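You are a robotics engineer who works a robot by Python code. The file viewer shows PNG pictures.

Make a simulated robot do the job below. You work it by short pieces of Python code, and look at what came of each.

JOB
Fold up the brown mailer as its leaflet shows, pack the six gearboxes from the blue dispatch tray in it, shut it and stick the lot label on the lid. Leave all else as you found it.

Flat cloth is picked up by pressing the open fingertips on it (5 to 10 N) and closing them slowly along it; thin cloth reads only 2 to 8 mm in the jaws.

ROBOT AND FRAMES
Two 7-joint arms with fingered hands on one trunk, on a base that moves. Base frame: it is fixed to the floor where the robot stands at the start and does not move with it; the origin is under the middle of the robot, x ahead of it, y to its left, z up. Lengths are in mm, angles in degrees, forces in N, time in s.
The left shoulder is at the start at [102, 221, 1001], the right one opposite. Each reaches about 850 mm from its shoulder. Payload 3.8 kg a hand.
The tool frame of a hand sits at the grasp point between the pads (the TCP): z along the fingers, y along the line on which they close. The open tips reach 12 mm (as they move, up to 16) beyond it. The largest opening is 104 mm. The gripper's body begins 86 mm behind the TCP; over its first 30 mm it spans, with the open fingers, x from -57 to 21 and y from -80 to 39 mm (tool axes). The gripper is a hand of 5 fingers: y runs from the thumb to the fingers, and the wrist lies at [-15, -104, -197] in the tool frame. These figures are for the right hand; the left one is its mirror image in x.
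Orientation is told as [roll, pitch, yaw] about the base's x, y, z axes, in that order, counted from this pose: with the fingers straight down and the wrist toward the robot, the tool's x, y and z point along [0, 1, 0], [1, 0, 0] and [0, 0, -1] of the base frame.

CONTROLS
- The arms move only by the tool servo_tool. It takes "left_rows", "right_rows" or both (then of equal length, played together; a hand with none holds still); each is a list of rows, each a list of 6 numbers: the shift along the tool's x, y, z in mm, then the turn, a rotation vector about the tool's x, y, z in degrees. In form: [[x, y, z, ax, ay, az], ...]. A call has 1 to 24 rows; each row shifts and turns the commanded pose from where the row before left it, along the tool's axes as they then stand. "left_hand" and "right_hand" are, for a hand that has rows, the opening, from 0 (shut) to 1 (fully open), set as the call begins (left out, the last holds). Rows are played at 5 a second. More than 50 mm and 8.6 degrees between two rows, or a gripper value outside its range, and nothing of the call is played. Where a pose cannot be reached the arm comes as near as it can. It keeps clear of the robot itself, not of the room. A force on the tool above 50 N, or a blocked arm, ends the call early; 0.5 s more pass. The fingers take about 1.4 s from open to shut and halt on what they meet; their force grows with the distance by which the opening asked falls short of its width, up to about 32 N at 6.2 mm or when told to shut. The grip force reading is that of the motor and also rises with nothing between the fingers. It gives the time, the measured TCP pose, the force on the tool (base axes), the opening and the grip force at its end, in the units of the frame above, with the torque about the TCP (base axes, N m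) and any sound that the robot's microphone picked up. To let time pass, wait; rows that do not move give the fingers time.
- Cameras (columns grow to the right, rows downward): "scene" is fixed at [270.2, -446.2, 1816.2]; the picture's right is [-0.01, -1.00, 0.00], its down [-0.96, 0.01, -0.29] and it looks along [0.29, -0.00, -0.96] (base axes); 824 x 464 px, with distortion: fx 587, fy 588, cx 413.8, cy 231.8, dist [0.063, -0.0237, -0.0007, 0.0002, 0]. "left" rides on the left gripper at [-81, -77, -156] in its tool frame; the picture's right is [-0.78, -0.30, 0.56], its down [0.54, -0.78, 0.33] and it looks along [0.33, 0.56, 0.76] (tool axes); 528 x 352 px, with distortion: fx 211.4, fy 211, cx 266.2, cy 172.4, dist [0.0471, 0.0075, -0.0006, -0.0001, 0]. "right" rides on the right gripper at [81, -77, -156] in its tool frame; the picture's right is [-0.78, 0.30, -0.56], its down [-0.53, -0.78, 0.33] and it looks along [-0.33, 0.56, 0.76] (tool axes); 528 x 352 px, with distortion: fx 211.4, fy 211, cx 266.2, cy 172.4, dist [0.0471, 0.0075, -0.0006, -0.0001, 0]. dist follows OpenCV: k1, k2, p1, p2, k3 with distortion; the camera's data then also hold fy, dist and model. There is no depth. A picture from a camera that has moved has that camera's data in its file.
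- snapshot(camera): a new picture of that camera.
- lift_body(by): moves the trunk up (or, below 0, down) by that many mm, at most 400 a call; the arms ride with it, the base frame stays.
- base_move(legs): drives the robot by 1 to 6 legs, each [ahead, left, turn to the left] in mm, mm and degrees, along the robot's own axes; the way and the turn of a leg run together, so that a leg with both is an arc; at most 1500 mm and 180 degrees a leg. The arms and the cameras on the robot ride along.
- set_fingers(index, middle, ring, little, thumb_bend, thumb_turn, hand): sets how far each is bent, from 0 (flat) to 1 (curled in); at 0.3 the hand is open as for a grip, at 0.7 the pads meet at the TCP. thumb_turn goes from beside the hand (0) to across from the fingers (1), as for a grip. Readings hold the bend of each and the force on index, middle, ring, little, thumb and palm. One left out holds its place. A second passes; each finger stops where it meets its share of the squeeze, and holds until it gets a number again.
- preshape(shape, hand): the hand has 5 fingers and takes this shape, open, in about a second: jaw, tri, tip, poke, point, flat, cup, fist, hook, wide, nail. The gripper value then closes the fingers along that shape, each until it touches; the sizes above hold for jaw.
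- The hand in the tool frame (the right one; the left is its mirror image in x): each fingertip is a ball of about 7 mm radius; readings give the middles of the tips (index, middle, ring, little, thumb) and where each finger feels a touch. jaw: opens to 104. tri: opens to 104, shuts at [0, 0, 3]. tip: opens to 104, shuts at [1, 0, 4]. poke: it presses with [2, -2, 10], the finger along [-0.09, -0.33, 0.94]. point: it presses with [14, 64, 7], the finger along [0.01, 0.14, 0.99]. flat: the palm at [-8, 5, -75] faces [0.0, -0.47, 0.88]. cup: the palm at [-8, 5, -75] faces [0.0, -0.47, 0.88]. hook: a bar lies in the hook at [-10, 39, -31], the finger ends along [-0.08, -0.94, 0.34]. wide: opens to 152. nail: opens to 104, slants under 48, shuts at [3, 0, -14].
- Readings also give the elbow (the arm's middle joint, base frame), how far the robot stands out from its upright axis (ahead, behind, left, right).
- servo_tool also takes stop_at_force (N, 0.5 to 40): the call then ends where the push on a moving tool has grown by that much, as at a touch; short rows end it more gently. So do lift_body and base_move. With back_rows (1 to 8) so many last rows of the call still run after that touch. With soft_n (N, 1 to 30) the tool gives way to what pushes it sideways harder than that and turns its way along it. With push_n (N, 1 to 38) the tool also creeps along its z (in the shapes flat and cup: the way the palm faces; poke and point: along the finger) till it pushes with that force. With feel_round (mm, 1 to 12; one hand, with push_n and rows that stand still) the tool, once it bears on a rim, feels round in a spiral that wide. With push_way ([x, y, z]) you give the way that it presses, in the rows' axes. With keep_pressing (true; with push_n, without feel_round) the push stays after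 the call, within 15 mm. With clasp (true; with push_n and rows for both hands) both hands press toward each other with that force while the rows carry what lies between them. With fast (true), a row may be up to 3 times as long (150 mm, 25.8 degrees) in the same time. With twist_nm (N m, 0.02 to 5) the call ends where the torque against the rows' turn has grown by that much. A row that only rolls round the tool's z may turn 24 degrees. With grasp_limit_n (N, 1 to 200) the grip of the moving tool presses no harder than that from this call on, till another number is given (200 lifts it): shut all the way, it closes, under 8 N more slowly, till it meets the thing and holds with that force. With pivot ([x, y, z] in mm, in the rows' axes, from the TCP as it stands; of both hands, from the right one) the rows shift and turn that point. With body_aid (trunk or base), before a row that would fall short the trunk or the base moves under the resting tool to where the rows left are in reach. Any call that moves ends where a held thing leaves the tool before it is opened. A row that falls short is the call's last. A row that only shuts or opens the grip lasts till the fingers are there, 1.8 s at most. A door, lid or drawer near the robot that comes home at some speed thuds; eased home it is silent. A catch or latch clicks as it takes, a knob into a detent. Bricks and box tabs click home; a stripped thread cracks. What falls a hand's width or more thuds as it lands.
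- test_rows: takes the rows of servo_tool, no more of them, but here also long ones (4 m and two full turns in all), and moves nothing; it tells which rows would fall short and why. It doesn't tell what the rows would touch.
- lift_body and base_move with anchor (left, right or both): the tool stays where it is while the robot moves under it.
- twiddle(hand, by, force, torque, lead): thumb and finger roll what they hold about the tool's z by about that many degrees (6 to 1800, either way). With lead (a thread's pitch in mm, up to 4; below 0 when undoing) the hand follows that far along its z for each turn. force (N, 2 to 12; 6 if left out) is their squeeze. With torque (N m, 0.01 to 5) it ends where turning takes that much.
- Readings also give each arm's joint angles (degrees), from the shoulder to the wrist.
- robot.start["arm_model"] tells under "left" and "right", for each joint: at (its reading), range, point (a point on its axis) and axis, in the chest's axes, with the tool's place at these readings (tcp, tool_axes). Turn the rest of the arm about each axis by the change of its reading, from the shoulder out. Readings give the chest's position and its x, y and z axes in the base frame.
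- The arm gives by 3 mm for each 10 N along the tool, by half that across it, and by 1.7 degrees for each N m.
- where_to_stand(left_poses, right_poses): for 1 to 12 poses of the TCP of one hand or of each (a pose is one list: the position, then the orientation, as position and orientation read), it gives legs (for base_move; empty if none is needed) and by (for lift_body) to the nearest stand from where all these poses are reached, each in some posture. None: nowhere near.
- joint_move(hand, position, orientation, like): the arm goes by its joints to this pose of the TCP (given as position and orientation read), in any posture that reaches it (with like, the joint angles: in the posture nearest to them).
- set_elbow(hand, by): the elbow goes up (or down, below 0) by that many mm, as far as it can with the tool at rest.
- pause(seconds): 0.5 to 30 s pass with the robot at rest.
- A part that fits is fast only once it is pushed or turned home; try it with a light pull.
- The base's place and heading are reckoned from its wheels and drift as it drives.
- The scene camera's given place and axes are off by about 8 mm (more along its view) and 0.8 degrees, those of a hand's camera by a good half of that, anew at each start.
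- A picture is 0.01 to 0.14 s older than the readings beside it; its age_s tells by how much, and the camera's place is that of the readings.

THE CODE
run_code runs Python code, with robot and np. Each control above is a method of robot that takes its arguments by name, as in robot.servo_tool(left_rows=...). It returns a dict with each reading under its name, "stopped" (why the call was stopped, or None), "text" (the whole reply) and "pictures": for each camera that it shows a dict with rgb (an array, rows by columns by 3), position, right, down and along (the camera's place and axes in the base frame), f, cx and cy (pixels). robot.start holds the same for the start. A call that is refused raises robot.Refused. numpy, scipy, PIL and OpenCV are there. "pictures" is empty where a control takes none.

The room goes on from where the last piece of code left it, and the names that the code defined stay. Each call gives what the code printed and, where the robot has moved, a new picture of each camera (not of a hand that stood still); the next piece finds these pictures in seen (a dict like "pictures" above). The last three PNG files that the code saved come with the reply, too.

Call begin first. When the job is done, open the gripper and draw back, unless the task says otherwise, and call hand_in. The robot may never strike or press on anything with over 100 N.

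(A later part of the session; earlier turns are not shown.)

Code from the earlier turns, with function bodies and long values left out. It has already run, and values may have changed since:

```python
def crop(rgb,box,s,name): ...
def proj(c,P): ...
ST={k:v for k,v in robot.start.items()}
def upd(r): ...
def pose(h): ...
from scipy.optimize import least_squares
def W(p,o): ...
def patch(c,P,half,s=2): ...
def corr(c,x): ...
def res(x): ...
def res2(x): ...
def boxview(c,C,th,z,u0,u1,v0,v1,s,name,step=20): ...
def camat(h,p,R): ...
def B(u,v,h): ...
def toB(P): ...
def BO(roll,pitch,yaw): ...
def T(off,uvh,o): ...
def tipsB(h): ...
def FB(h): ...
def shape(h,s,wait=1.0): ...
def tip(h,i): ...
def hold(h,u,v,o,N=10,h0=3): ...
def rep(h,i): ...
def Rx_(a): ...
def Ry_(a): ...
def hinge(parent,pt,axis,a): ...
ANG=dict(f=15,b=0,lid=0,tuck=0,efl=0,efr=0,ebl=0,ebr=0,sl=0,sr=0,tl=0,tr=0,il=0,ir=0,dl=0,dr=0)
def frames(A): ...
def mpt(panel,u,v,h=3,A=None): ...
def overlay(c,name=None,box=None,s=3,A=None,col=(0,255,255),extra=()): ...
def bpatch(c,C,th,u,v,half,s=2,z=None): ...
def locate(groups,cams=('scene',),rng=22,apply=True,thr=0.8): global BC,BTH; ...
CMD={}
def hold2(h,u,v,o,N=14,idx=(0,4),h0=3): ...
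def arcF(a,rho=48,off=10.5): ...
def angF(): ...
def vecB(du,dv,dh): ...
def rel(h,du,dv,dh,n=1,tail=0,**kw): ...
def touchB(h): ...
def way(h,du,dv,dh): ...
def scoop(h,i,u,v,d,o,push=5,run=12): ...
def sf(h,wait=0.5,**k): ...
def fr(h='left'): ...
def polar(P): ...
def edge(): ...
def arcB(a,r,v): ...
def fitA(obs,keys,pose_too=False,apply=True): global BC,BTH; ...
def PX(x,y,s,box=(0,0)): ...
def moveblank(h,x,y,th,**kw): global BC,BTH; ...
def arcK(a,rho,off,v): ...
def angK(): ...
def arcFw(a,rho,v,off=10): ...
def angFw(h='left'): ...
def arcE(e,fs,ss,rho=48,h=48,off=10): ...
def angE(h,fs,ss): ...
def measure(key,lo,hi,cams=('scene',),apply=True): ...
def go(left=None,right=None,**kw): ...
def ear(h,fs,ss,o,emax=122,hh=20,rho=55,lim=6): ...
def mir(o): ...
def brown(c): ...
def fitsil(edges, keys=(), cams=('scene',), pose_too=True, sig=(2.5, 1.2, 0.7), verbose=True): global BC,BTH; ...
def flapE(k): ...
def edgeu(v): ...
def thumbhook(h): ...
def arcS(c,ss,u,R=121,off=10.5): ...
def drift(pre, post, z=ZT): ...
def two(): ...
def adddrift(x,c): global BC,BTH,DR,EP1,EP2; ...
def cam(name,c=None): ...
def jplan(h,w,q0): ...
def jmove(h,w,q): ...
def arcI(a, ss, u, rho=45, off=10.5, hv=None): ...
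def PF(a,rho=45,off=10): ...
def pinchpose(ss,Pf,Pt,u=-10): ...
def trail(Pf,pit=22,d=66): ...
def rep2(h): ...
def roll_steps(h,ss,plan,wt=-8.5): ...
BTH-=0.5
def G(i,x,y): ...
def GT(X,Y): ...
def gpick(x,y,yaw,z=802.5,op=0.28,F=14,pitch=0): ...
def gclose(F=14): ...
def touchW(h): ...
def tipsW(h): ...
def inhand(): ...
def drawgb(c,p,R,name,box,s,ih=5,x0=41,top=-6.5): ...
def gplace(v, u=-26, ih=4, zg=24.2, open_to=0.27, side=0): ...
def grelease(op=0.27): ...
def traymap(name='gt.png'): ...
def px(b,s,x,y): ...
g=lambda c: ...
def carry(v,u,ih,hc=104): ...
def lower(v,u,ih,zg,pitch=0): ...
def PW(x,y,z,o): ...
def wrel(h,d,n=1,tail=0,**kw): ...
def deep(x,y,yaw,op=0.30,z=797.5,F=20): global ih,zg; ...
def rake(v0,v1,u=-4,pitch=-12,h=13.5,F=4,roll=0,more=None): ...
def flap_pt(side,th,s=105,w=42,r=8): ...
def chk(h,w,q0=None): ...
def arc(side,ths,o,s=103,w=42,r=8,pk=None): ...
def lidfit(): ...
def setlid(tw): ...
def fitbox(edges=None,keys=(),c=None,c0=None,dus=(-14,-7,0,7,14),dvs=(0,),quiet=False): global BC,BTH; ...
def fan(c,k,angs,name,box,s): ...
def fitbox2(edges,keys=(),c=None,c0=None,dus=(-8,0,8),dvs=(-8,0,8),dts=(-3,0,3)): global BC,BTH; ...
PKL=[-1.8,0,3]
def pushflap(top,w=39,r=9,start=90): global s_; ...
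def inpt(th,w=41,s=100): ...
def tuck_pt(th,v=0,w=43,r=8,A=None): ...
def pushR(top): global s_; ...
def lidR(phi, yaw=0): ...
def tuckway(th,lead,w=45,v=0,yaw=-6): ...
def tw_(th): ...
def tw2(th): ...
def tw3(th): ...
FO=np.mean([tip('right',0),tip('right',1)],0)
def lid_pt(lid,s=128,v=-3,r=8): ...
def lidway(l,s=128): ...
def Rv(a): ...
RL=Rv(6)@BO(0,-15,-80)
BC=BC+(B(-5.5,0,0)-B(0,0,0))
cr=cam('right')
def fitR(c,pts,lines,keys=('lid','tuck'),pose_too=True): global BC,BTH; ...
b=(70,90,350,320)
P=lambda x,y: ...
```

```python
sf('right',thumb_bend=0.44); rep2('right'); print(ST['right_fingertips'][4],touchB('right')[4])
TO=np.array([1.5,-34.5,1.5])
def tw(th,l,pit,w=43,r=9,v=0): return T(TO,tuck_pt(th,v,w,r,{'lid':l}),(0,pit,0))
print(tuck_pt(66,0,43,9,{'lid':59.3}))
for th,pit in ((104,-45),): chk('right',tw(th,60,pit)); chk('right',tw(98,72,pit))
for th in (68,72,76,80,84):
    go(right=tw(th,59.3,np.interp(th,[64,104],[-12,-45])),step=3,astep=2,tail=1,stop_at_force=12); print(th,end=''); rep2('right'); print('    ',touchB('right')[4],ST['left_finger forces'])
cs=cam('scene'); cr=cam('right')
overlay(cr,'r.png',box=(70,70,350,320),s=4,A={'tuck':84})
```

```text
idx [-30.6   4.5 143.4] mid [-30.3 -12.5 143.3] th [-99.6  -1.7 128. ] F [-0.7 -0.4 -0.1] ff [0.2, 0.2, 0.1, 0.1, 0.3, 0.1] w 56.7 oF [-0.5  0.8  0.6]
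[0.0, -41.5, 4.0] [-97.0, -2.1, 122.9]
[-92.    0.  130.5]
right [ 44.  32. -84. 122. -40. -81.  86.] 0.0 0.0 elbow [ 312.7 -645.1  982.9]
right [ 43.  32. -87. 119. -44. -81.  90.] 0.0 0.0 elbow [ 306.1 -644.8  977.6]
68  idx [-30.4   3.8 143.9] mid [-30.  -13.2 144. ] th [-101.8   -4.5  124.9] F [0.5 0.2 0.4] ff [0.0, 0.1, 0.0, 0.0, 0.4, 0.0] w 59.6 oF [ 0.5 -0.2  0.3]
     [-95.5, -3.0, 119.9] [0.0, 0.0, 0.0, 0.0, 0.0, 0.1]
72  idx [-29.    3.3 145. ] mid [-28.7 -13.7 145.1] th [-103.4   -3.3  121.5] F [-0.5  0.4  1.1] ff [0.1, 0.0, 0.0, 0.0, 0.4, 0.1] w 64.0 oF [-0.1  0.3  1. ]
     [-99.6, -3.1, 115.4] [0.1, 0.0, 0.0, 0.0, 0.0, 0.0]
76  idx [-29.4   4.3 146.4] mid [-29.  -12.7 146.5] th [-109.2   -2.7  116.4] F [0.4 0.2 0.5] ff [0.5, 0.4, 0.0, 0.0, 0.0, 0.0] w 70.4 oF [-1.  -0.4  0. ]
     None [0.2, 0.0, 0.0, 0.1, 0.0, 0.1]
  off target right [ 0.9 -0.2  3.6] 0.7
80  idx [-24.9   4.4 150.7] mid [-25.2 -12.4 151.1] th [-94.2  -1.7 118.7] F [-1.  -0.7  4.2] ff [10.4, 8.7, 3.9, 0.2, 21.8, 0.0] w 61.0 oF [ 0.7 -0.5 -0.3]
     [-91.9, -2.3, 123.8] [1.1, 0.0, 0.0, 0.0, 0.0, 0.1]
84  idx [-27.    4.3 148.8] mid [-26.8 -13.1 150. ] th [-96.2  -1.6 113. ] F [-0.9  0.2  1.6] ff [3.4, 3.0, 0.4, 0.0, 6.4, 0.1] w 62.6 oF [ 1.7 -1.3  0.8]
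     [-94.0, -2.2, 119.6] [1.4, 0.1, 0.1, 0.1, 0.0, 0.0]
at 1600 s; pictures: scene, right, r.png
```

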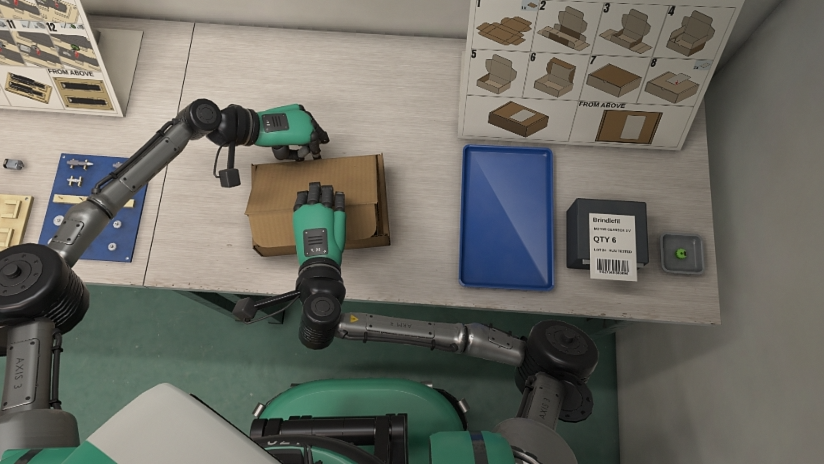

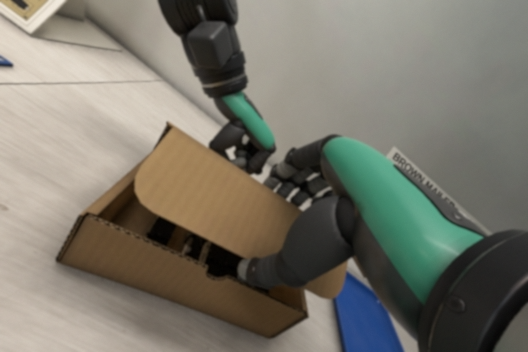

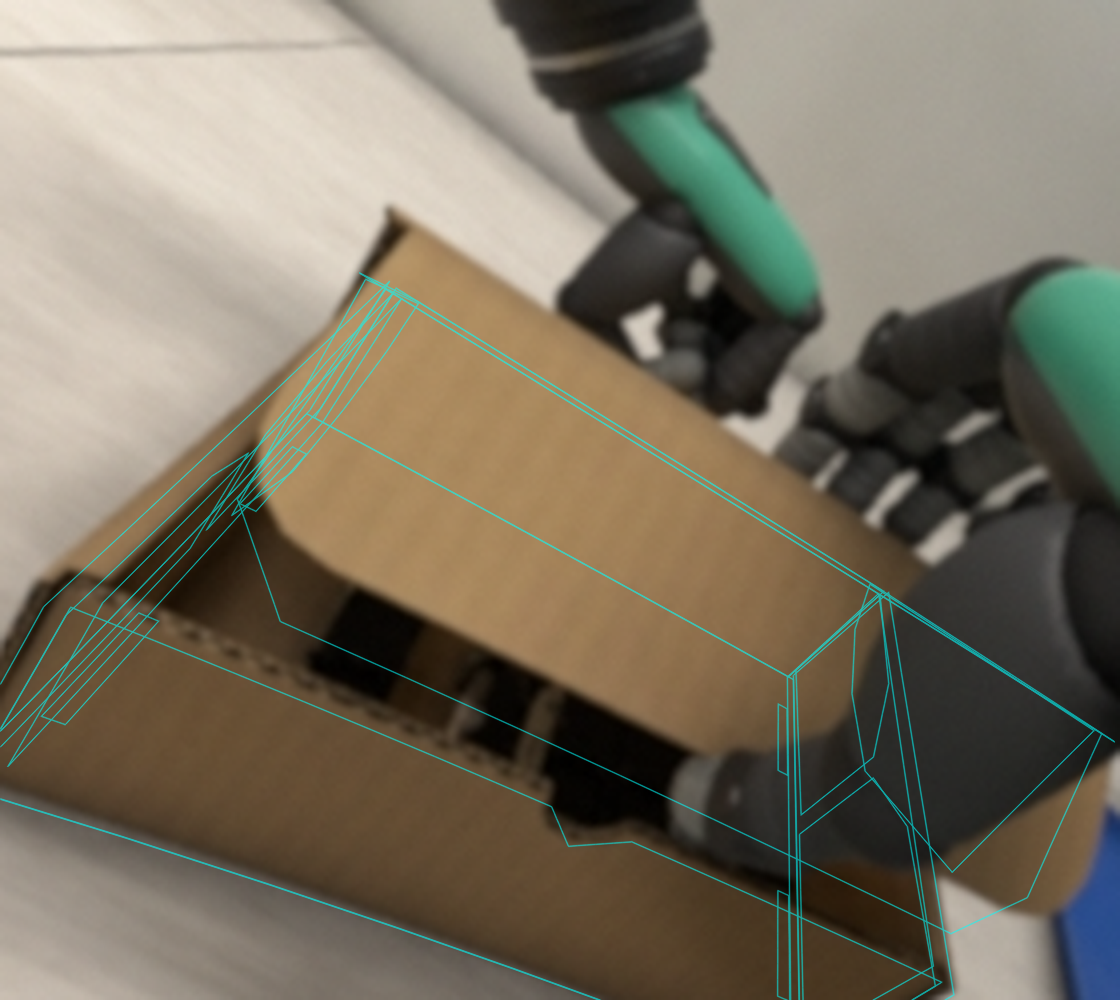

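```python
sf('right',thumb_bend=0.3); rep2('right'); print(ST['right_fingertips'][4],touchB('right'))
go(right=T(FO,lid_pt(58,129,v=-4),(0,-2,0)),step=4,astep=4,tail=2,stop_at_force=5); rep2('right'); print(touchB('right'),ST['right_fingertips'])
ANG['lid']=58; ANG['tuck']=62
cs=cam('scene'); cr=cam('right')
overlay(cr,'r.png',box=(70,70,350,320),s=4)
overlay(cs,'s.png',box=(230,130,420,280),s=5)
```

```text
idx [-27.2   3.3 147.1] mid [-25.4 -11.4 148.5] th [-112.8    4.6  106.5] F [ 0.9 -0.2  0.3] ff [0.5, 0.0, 0.2, 0.1, 0.0, 0.0] w 78.9 oF [-0.3 -0.9  0.8]
[7.6, -64.2, -0.5] [[-31.5, 2.7, 142.0], None, None, None, None]
  idx [-26.6   4.3 146.4] mid [-27.  -12.9 143.9] th [-120.3    6.   147.1] F [-1.2  0.4  0.7] ff [0.0, 0.4, 0.0, 0.0, 0.1, 0.1] w 78.5 oF [ 1.1 -0.3  0.2]
[None, [-27.3, -11.1, 137.0], None, None, None] [[5.9, 29.4, 3.4], [-11.3, 28.9, 5.9], [-26.7, 29.5, -0.4], [-43.0, 32.2, -12.1], [7.6, -64.2, -0.5]]
at 1605 s; pictures: scene, right, r.png, s.png
```

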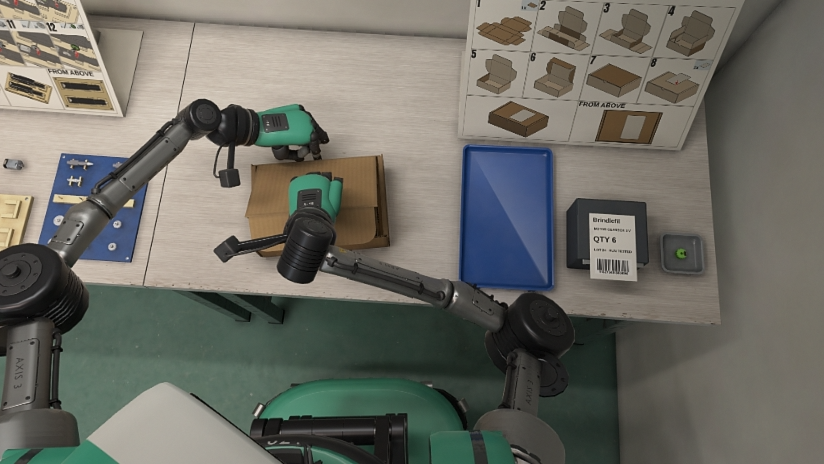

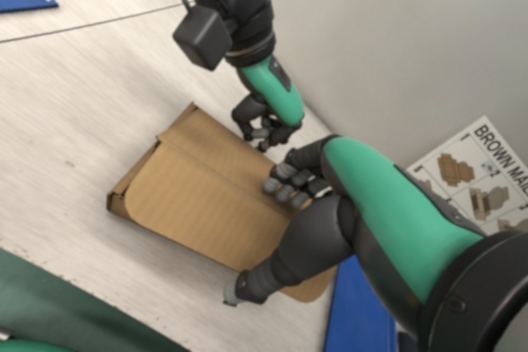

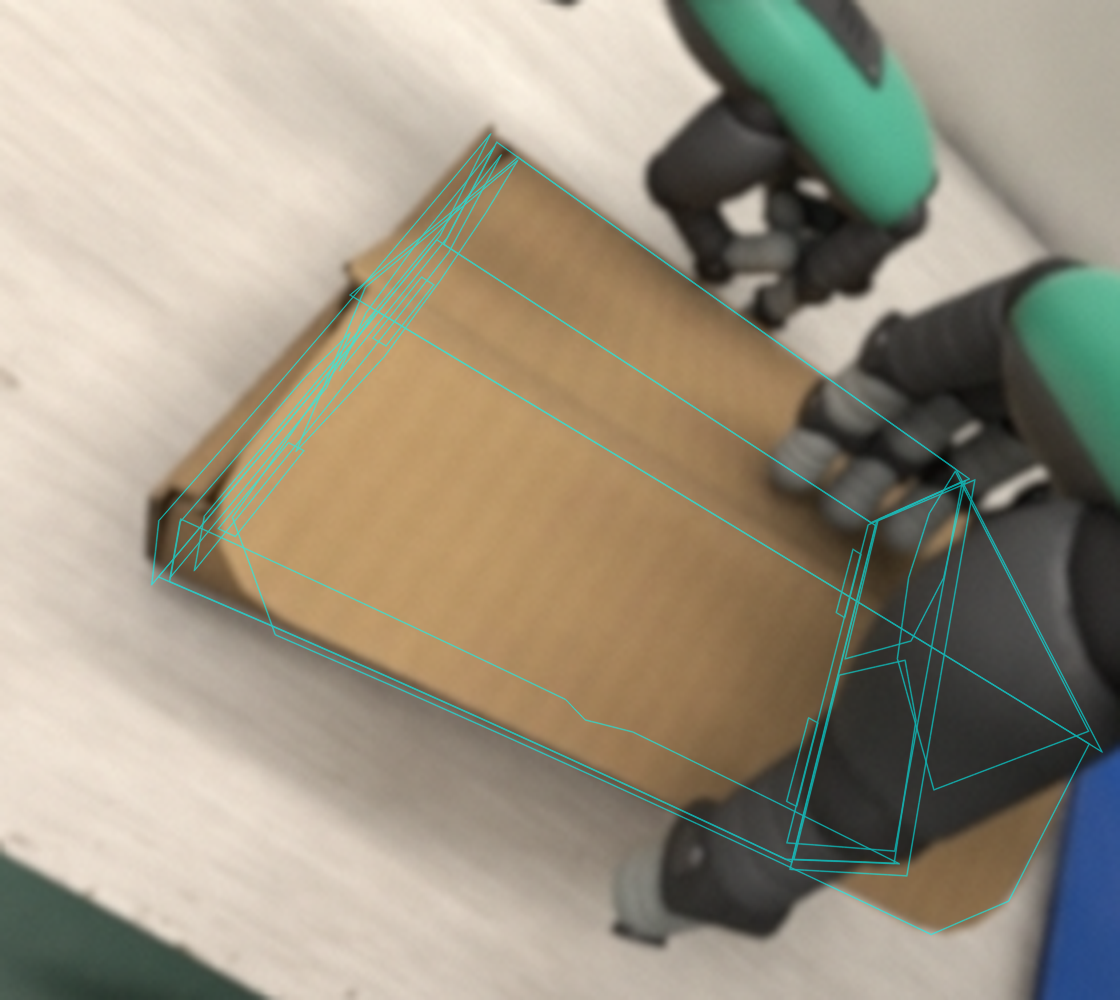

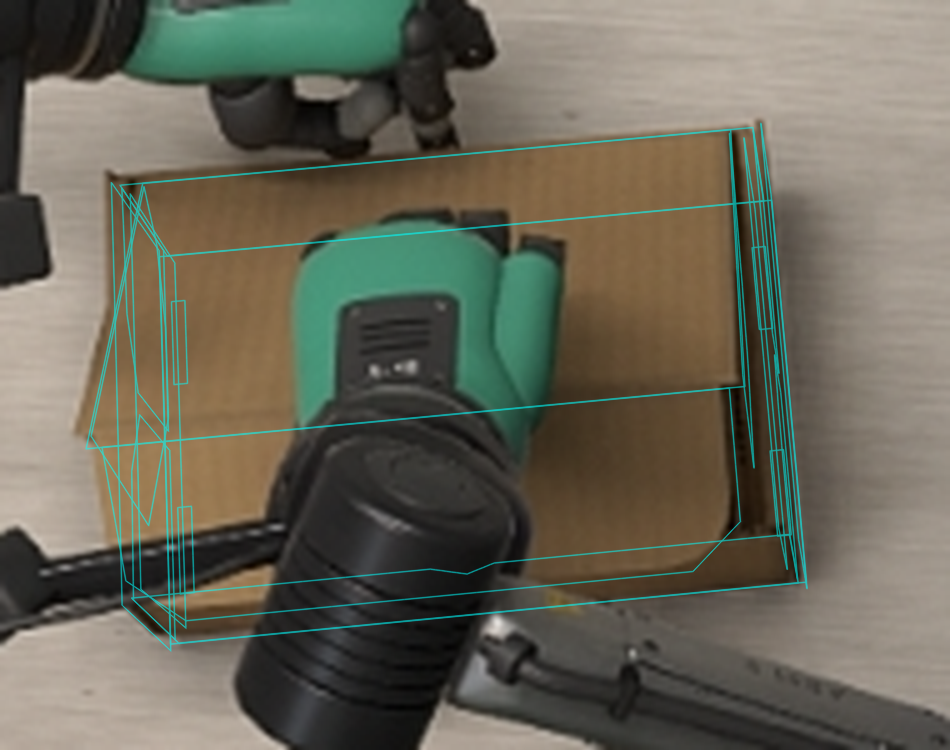

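```python
b=(70,70,350,320); P=lambda x,y: px(b,4,x,y)
fitR(cr,[('sl',(-75.5,116,0),P(145,556)),('sl',(-75.5,182,0),P(149,497)),('sl',(75.5,182,0),P(492,125)),('lid',(291,104.5,0),P(346,264))],
 [('tuck',(350,80,0),(350,-80,0),P(340,652)),('tuck',(350,80,0),(350,-80,0),P(640,793)),('tuck',(350,80,0),(350,-80,0),P(880,910))])
print(tipsB('left')[0])
sf('right',wait=1.5,thumb_bend=0.45); rep2('right'); print(ST['right_fingertips'][4],ST['right_bend'])
TO=np.array(ST['right_fingertips'][4])
for th in (58,63,67,71):
    go(right=tw(th,58,np.interp(th,[58,104],[-8,-45]),w=42),step=3,astep=2,tail=1,stop_at_force=12); print(th,end=''); rep2('right'); print('    ',touchB('right')[4],ST['right_fingertips'][4],ST['left_finger forces'])
cs=cam('scene'); cr=cam('right')
overlay(cr,'r.png',box=(70,70,350,320),s=4,A={'tuck':71,'lid':58})
```

```text
{'lid': np.float64(57.7), 'tuck': np.float64(60.7)} [ 0.8  3.1 -0.9] res [-0.1  0.7  0.2 -2.  -2.5  0.5  0.3  0.2  0.2  0.  -0.3]
 crease [-48.2   0.  149.7] tuck edge outer [-101.3    0.   123.9]
[80.8 -0.6 55. ]
  idx [-29.4   0.2 145.1] mid [-28.  -16.5 145.2] th [-98.1   3.1 144.2] F [1.1 0.8 0.9] ff [0.2, 0.8, 0.1, 0.0, 0.0, 0.0] w 54.9 oF [ 0.3  0.2 -0.9]
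[9.3, -41.1, 3.1] [0.53, 0.53, 0.53, 0.53, 0.47, 0.95]
58  idx [-21.9  -3.3 150.7] mid [-21.8 -20.6 150.7] th [-91.9  -8.8 142.5] F [-0.1 -0.4  0.3] ff [0.0, 0.0, 0.0, 0.0, 0.7, 0.0] w 55.1 oF [-0.3  0.6  0.4]
     [-86.3, -7.9, 135.3] [0.2, -41.4, 2.6] [0.2, 0.0, 0.0, 0.0, 0.0, 0.0]
63  idx [-21.7  -4.1 151.1] mid [-21.6 -21.4 151.2] th [-95.5 -11.  137. ] F [-0.3 -0.6  0.2] ff [0.1, 0.0, 0.1, 0.0, 0.2, 0.1] w 61.1 oF [-0.1  0.6  0.2]
     [-84.9, -8.8, 131.4] [-1.2, -46.0, 2.9] [0.1, 0.0, 0.0, 0.0, 0.0, 0.0]
67  idx [-20.8  -3.1 150.5] mid [-20.7 -20.4 150.4] th [-95.1 -13.4 131.7] F [-0.8  0.1  0.5] ff [0.0, 0.0, 0.0, 0.1, 0.3, 0.0] w 62.1 oF [-0.4 -0.3 -0.6]
     [-90.7, -13.9, 125.5] [-4.5, -47.5, 2.7] [0.0, 0.0, 0.1, 0.1, 0.0, 0.0]
71  idx [-21.8  -3.9 152.4] mid [-21.7 -21.2 152.5] th [-97.9 -12.6 128.3] F [ 0.2 -0.4  0.6] ff [0.0, 0.1, 0.1, 0.0, 0.3, 0.1] w 65.8 oF [ 0.1 -0.4 -0.2]
     [-94.0, -13.3, 121.6] [-2.6, -50.7, 2.7] [0.1, 0.0, 0.1, 0.1, 0.0, 0.0]
at 1613 s; pictures: scene, right, r.png
```

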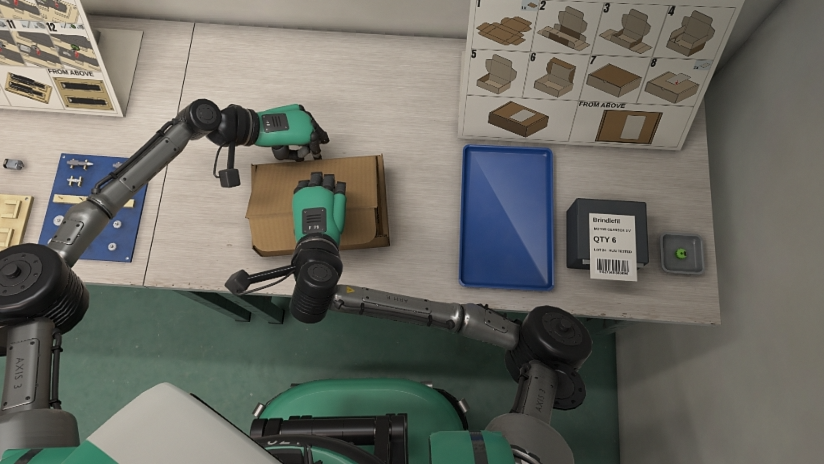

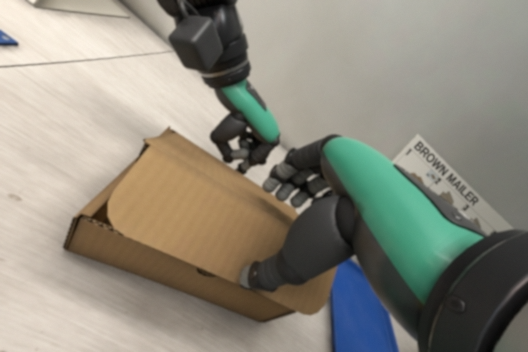

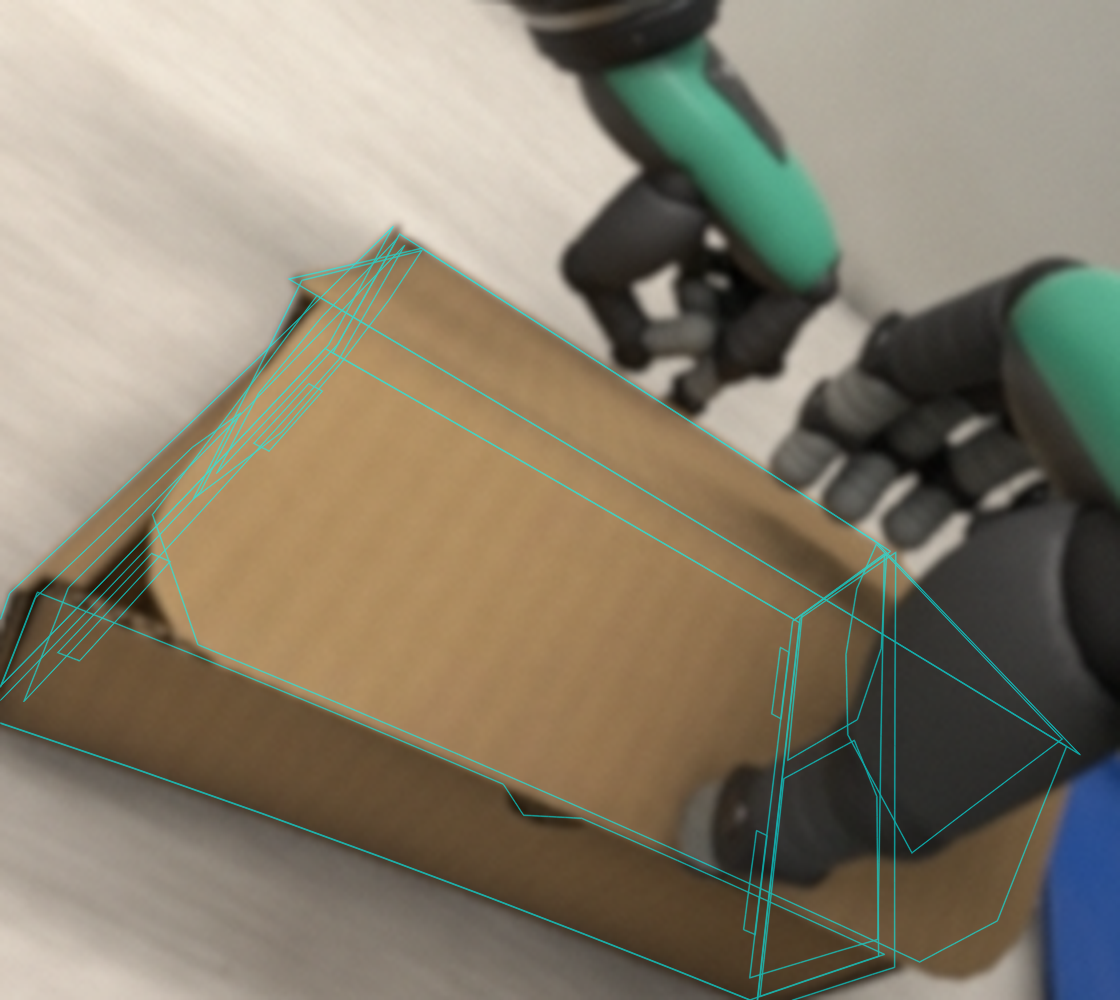

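```python
wrel('right',vecB(-8,0,30) if False else B(-8,0,30)-B(0,0,0),n=5,tail=1); rep2('right')
upd(robot.servo_tool(right_rows=[[0]*6]*4,right_hand=0.35)); upd(robot.servo_tool(right_rows=[[0]*6]*6,right_hand=0.5)); CMD.clear()
rep2('right'); print(ST['right_fingertips'],ST['right_shape'],ST['right_bend'])
cs=cam('scene'); cr=cam('right')
overlay(cr,'r.png',box=(50,90,350,340),s=4,A={'tuck':61,'lid':54})
```

```text
idx [-30.4  -4.8 183.9] mid [-30.3 -22.1 183.9] th [-113.4  -14.1  158.9] F [ 0.6 -0.4  0.1] ff [0.0, 0.3, 0.1, 0.1, 0.0, 0.0] w 72.9 oF [0.3 0.3 1.2]
  idx [-26.7  -4.7 185.7] mid [-26.2 -22.2 185.7] th [-89.9 -11.9 164.9] F [ 0.7  0.2 -0.1] ff [0.0, 0.1, 0.1, 0.1, 0.3, 0.0] w 49.6 oF [ 0.5  0.2 -0.6]
[[6.4, 32.7, 3.5], [-11.1, 33.1, 3.7], [-27.1, 32.8, -0.4], [-41.3, 36.3, -12.2], [-0.7, -33.8, 3.2]] jaw [0.5, 0.5, 0.5, 0.5, 0.52, 1.0]
at 1618 s; pictures: scene, right, r.png
```

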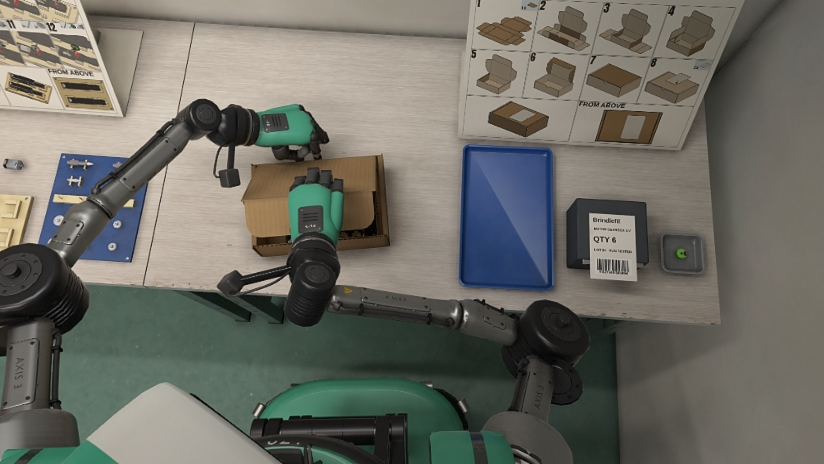

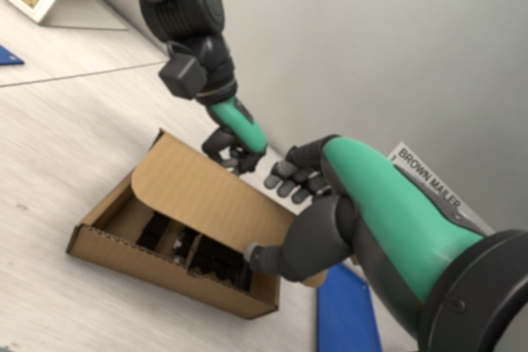

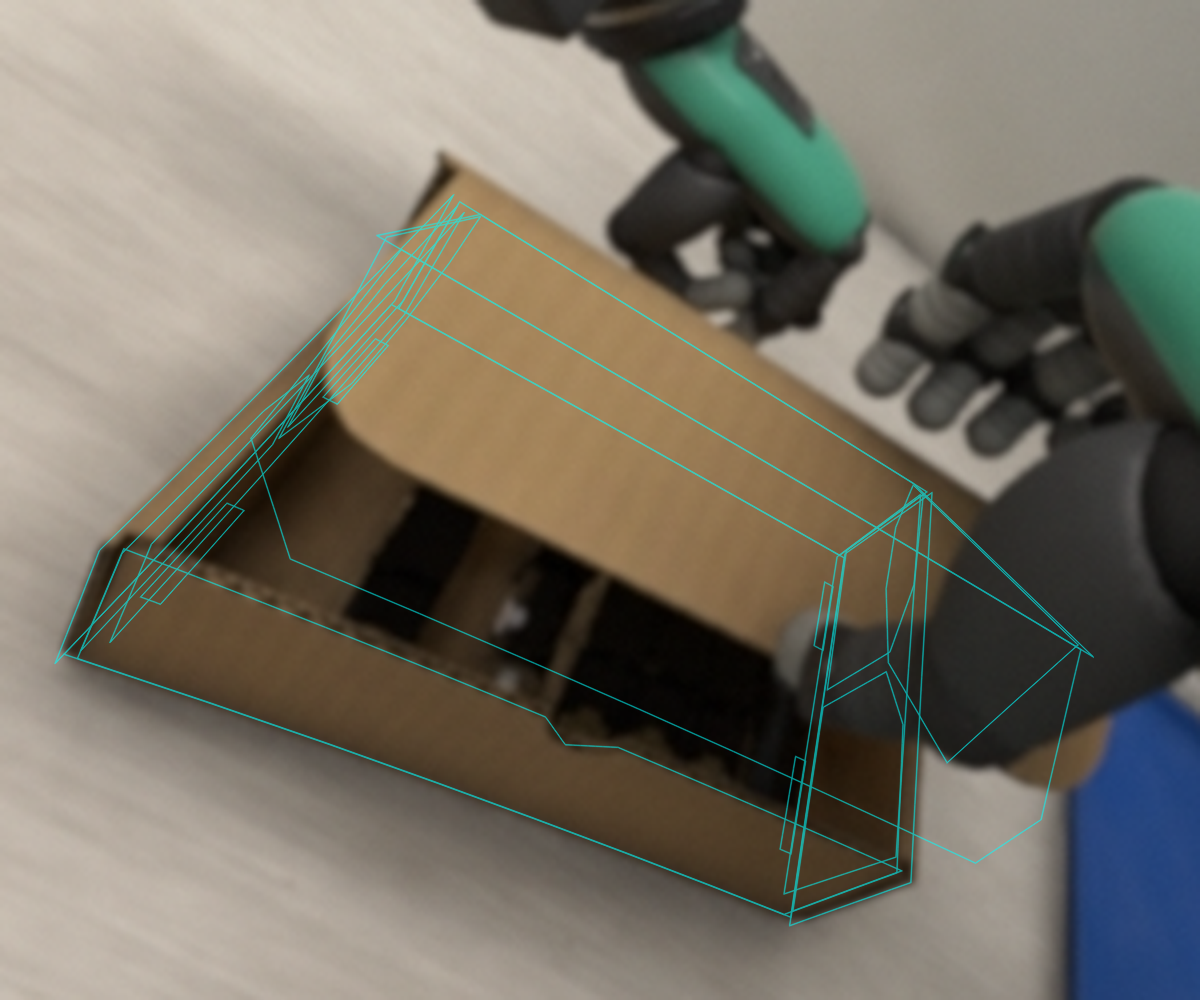

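```python
p,R=pose('right')
go(right=(p+(B(8,0,32)-B(0,0,0)),BO(0,-5,0)),step=6,astep=3,tail=2); rep2('right')
upd(robot.servo_tool(right_rows=[[0]*6]*4,right_hand=0.38)); upd(robot.servo_tool(right_rows=[[0]*6]*6,right_hand=0.5)); CMD.clear()
rep2('right'); print(ST['right_fingertips'],ST['right_shape'],ST['right_bend'])
cs=cam('scene'); cr=cam('right')
overlay(cr,'r.png',box=(50,70,350,320),s=4,A={'tuck':61,'lid':38})
```

```text
idx [-17.2  -3.2 209.5] mid [-16.8 -20.7 209.3] th [-83.5 -10.4 204. ] F [-1.1  0.2  0.3] ff [0.0, 0.0, 0.1, 0.1, 0.0, 0.1] w 49.6 oF [ 0.3 -0.1  0.2]
  idx [-17.   -3.8 208.6] mid [-16.5 -21.1 209.2] th [-83.7 -10.1 203.7] F [ 0.4 -0.2  0.4] ff [0.0, 0.0, 0.0, 0.1, 0.0, 0.0] w 51.2 oF [0.8 0.2 0.1]
[[6.0, 32.8, 4.3], [-11.3, 33.3, 3.8], [-27.2, 33.3, 0.3], [-41.9, 35.1, -12.1], [-0.3, -34.1, 3.3]] jaw [0.5, 0.5, 0.5, 0.5, 0.51, 1.0]
at 1623 s; pictures: scene, right, r.png
```

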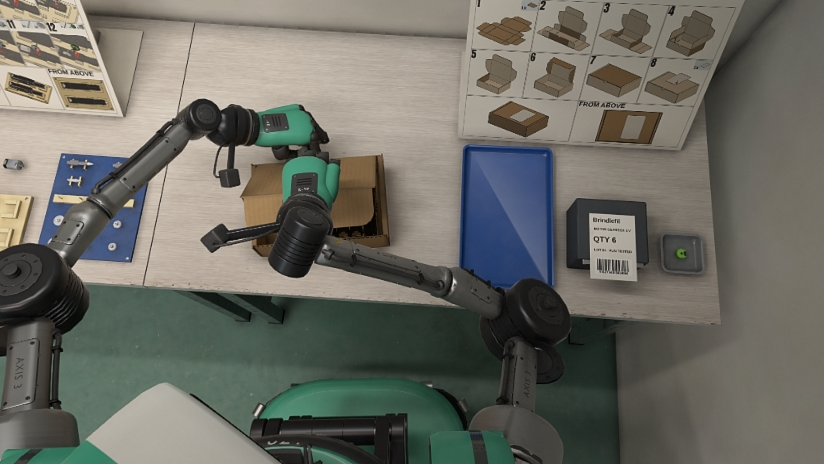

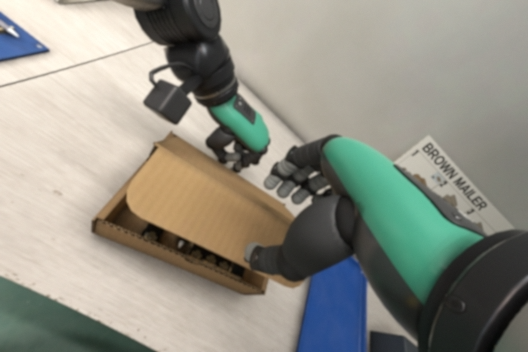

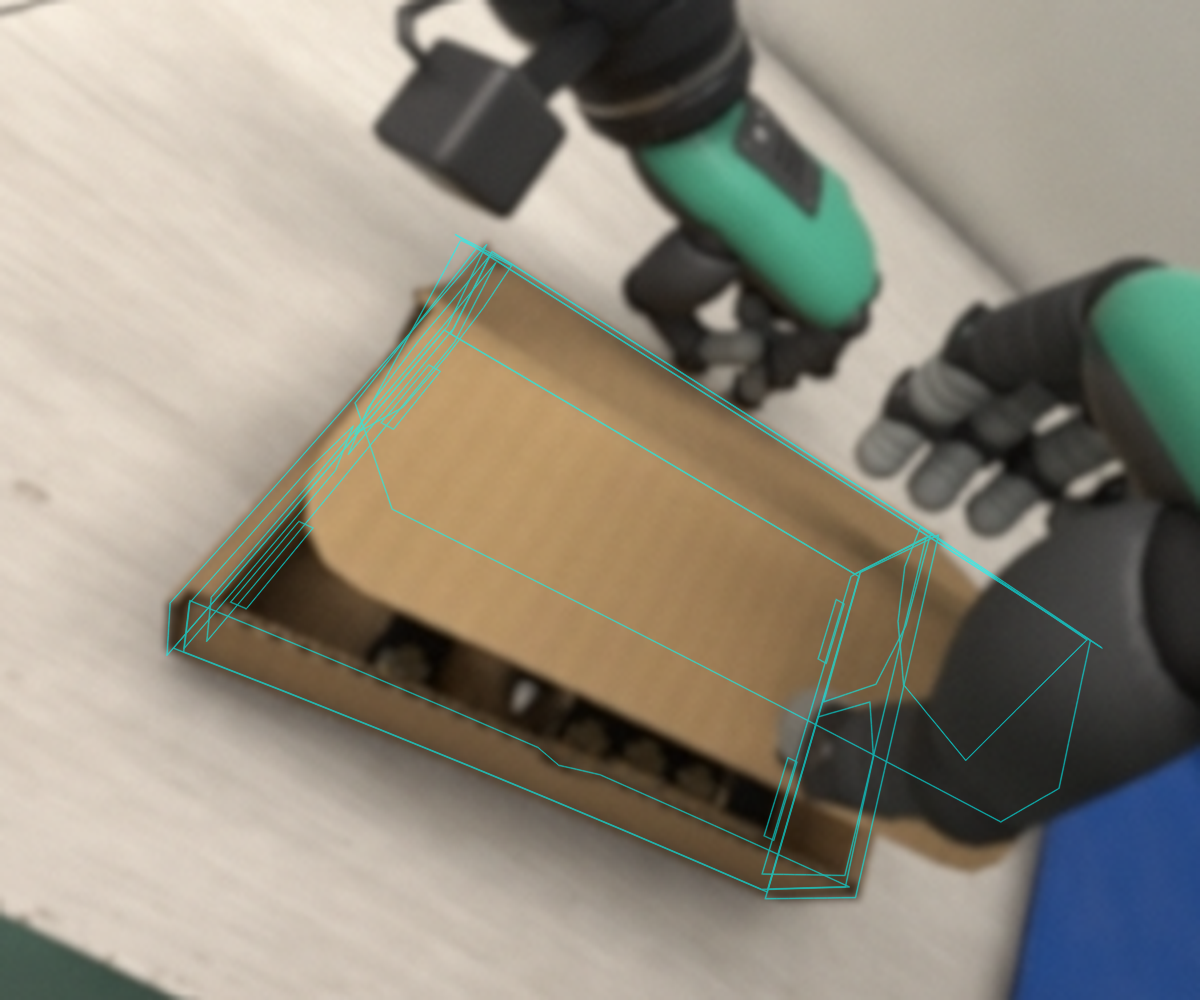

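```python
b=(50,70,350,320); P=lambda x,y: px(b,4,x,y); ANG['lid']=45
fitR(cr,[('sl',(-75.5,116,0),P(167,647)),('sl',(-75.5,182,0),P(168,596)),('sl',(75.5,182,0),P(487,243)),('sr',(-75.5,-116,0),P(770,890)),('lid',(291,104.5,0),P(416,291))],
 [('tuck',(350,80,0),(350,-80,0),P(400,609)),('tuck',(350,80,0),(350,-80,0),P(700,748)),('tuck',(350,80,0),(350,-80,0),P(900,843))])
TO=np.array([-0.3,-34.1,3.3]); l0,t0=ANG['lid'],ANG['tuck']; print(tipsB('left')[0])
go(right=tw(t0,l0,-30,w=41,r=20),step=6,astep=4,tail=1,stop_at_force=4); rep2('right')
for l,th in ((l0,t0),(50,t0+2),(54,t0+5),(55,70),(55,74)):
    go(right=tw(th,l,np.interp(th,[60,104],[-30,-45]),w=41,r=7.5),step=3,astep=2,tail=1,stop_at_force=12); print(round(l),round(th),end=''); rep2('right'); print('    ',touchB('right')[4],ST['right_fingertips'][4],ST['left_finger forces'])
cs=cam('scene'); cr=cam('right')
overlay(cr,'r.png',box=(30,70,350,350),s=3.5,A={'tuck':74,'lid':55})
```

```text
{'lid': np.float64(44.3), 'tuck': np.float64(58.0)} [0.1 0.5 0.3] res [-0.1  0.   0.4 -0.7 -2.6  0.6  0.1  0.3  0.1  0.1 -0.   0.1 -0.1]
 crease [-26.    0.  176.2] tuck edge outer [-84.1   0.  166. ]
[81.7 -2.5 55.1]
  idx [-12.8   5.6 221.4] mid [-12.7 -11.7 222.1] th [-71.3  -0.5 188.8] F [-0.1 -0.1  0.5] ff [0.0, 0.0, 0.0, 0.0, 0.0, 0.0] w 51.2 oF [-0.1 -0.8  0.3]
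44 58  idx [ -9.    7.3 209. ] mid [ -8.9 -10.  209.7] th [-67.4   1.3 176.4] F [-0.7 -0.  -0.4] ff [0.1, 0.1, 0.0, 0.0, 0.2, 0.0] w 51.2 oF [-0.7  0.5 -0.3]
     [-63.8, -3.6, 169.6] [-0.3, -34.1, 3.3] [0.2, 0.1, 0.0, 0.0, 0.0, 0.0]
50 60  idx [-18.9   5.3 193.1] mid [-18.8 -12.  193.8] th [-78.3  -1.  162.1] F [0.3 0.2 0.1] ff [0.0, 0.0, 0.0, 0.0, 0.7, 0.0] w 51.9 oF [ 0.1 -0.   0.1]
     [-76.9, 4.3, 150.9] [-0.6, -34.1, 1.5] [0.1, 0.0, 0.0, 0.0, 0.0, 0.1]
54 63  idx [-26.2   7.8 181.1] mid [-26.1  -9.5 181.8] th [-83.7   1.7 147.3] F [-0.2 -0.5  0.9] ff [0.0, 0.0, 0.0, 0.1, 1.1, 0.0] w 52.6 oF [-0.1 -0.3  0.3]
     [-83.4, 5.5, 138.2] [-0.3, -33.9, 3.9] [0.0, 0.0, 0.0, 0.1, 0.1, 0.0]
55 70  idx [-28.1   5.  175.3] mid [-28.1 -12.3 176. ] th [-85.2  -1.2 140.4] F [ 0.1 -0.4  1. ] ff [0.0, 0.0, 0.0, 0.0, 1.1, 0.1] w 51.9 oF [ 0.1 -0.1 -0.7]
     [-83.9, 3.9, 130.9] [-0.4, -34.0, 2.3] [0.2, 0.1, 0.0, 0.1, 0.0, 0.0]
55 74  idx [-28.3   6.4 174.4] mid [-28.2 -10.9 175.1] th [-84.    0.6 136.7] F [-1.1 -0.4  0.4] ff [0.0, 0.1, 0.0, 0.0, 1.6, 0.0] w 52.8 oF [ 0.4 -0.3 -0.2]
     [-83.3, 4.5, 126.8] [0.2, -34.4, 3.9] [0.2, 0.1, 0.1, 0.1, 0.1, 0.1]
at 1632 s; pictures: scene, right, r.png
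```

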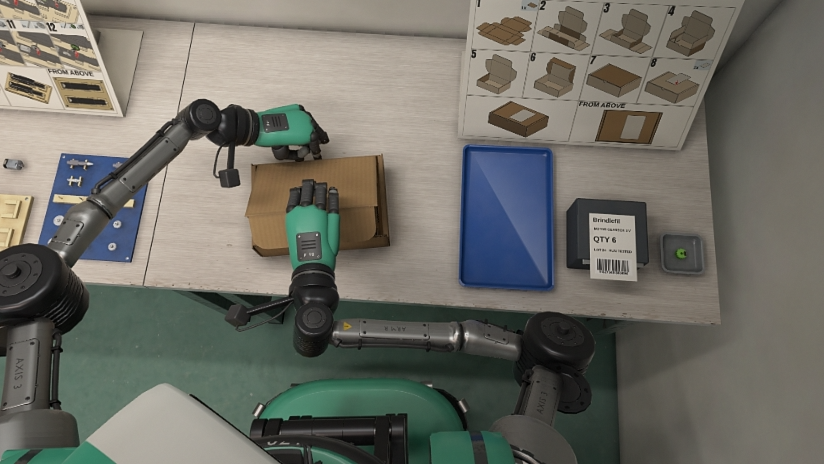

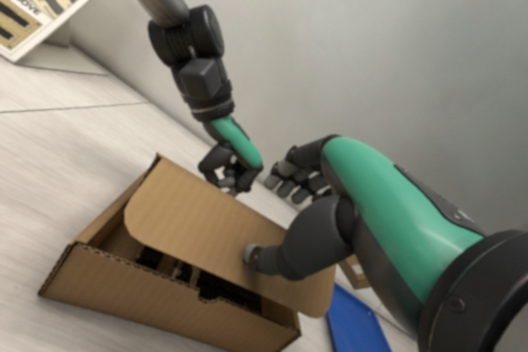

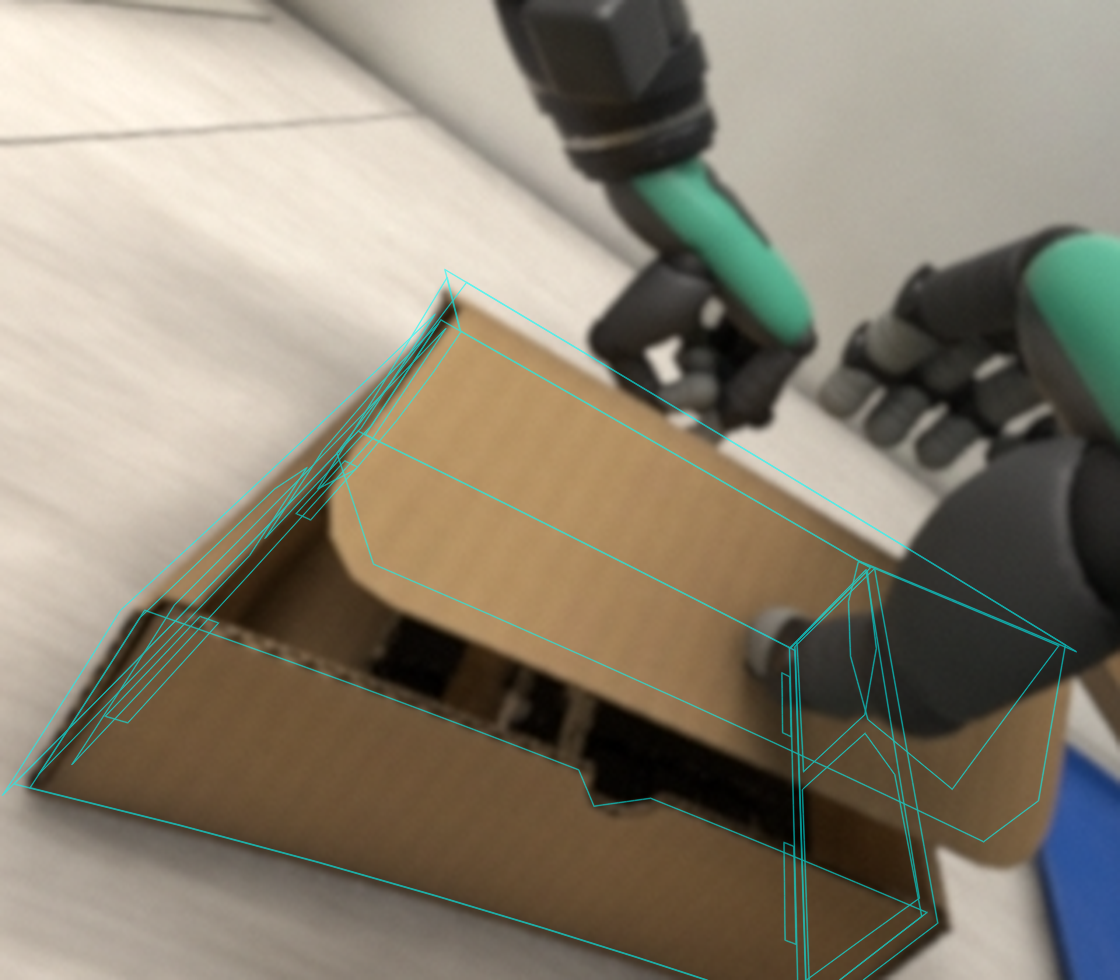

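```python
b=(30,70,350,350); P=lambda x,y: px(b,3.5,x,y); ANG['lid']=58; ANG['tuck']=70
fitR(cr,[('sl',(-75.5,116,0),P(28,790)),('sl',(-75.5,182,0),P(140,606)),('sr',(-75.5,-182,0),P(950,925)),('lid',(291,104.5,0),P(447,292))],
 [('tuck',(350,80,0),(350,-80,0),P(420,615)),('tuck',(350,80,0),(350,-80,0),P(700,742)),('tuck',(350,80,0),(350,-80,0),P(950,851)),('lid',(291,100,0),(291,-100,0),P(880,548))])
def ont(P): return (np.linalg.inv(frames(ANG)['tuck'])@np.r_[P,1])[:3]-[291,0,0]
print('thumb',ont(tipsB('right')[4]),'touch',ont(touchB('right')[4]),tipsB('left')[0])
overlay(cr,'r.png',box=b,s=3.5)
overlay(cs,'s.png',box=(230,130,420,280),s=5)
```

```text
{'lid': np.float64(57.0), 'tuck': np.float64(69.4)} [-0.6 -4.  -0.3] res [-1.2 -0.6  0.1  0.1 -0.3 -0.2  1.6  0.6 -0.3  1.  -0.5 -0.2]
 crease [-47.2   0.  151.2] tuck edge outer [-96.2   0.  118.3]
thumb [37.6  4.2 -7.5] touch [42.9  8.1  1. ] [82.4  1.9 55.4]
at 1632 s; pictures: r.png, s.png
```

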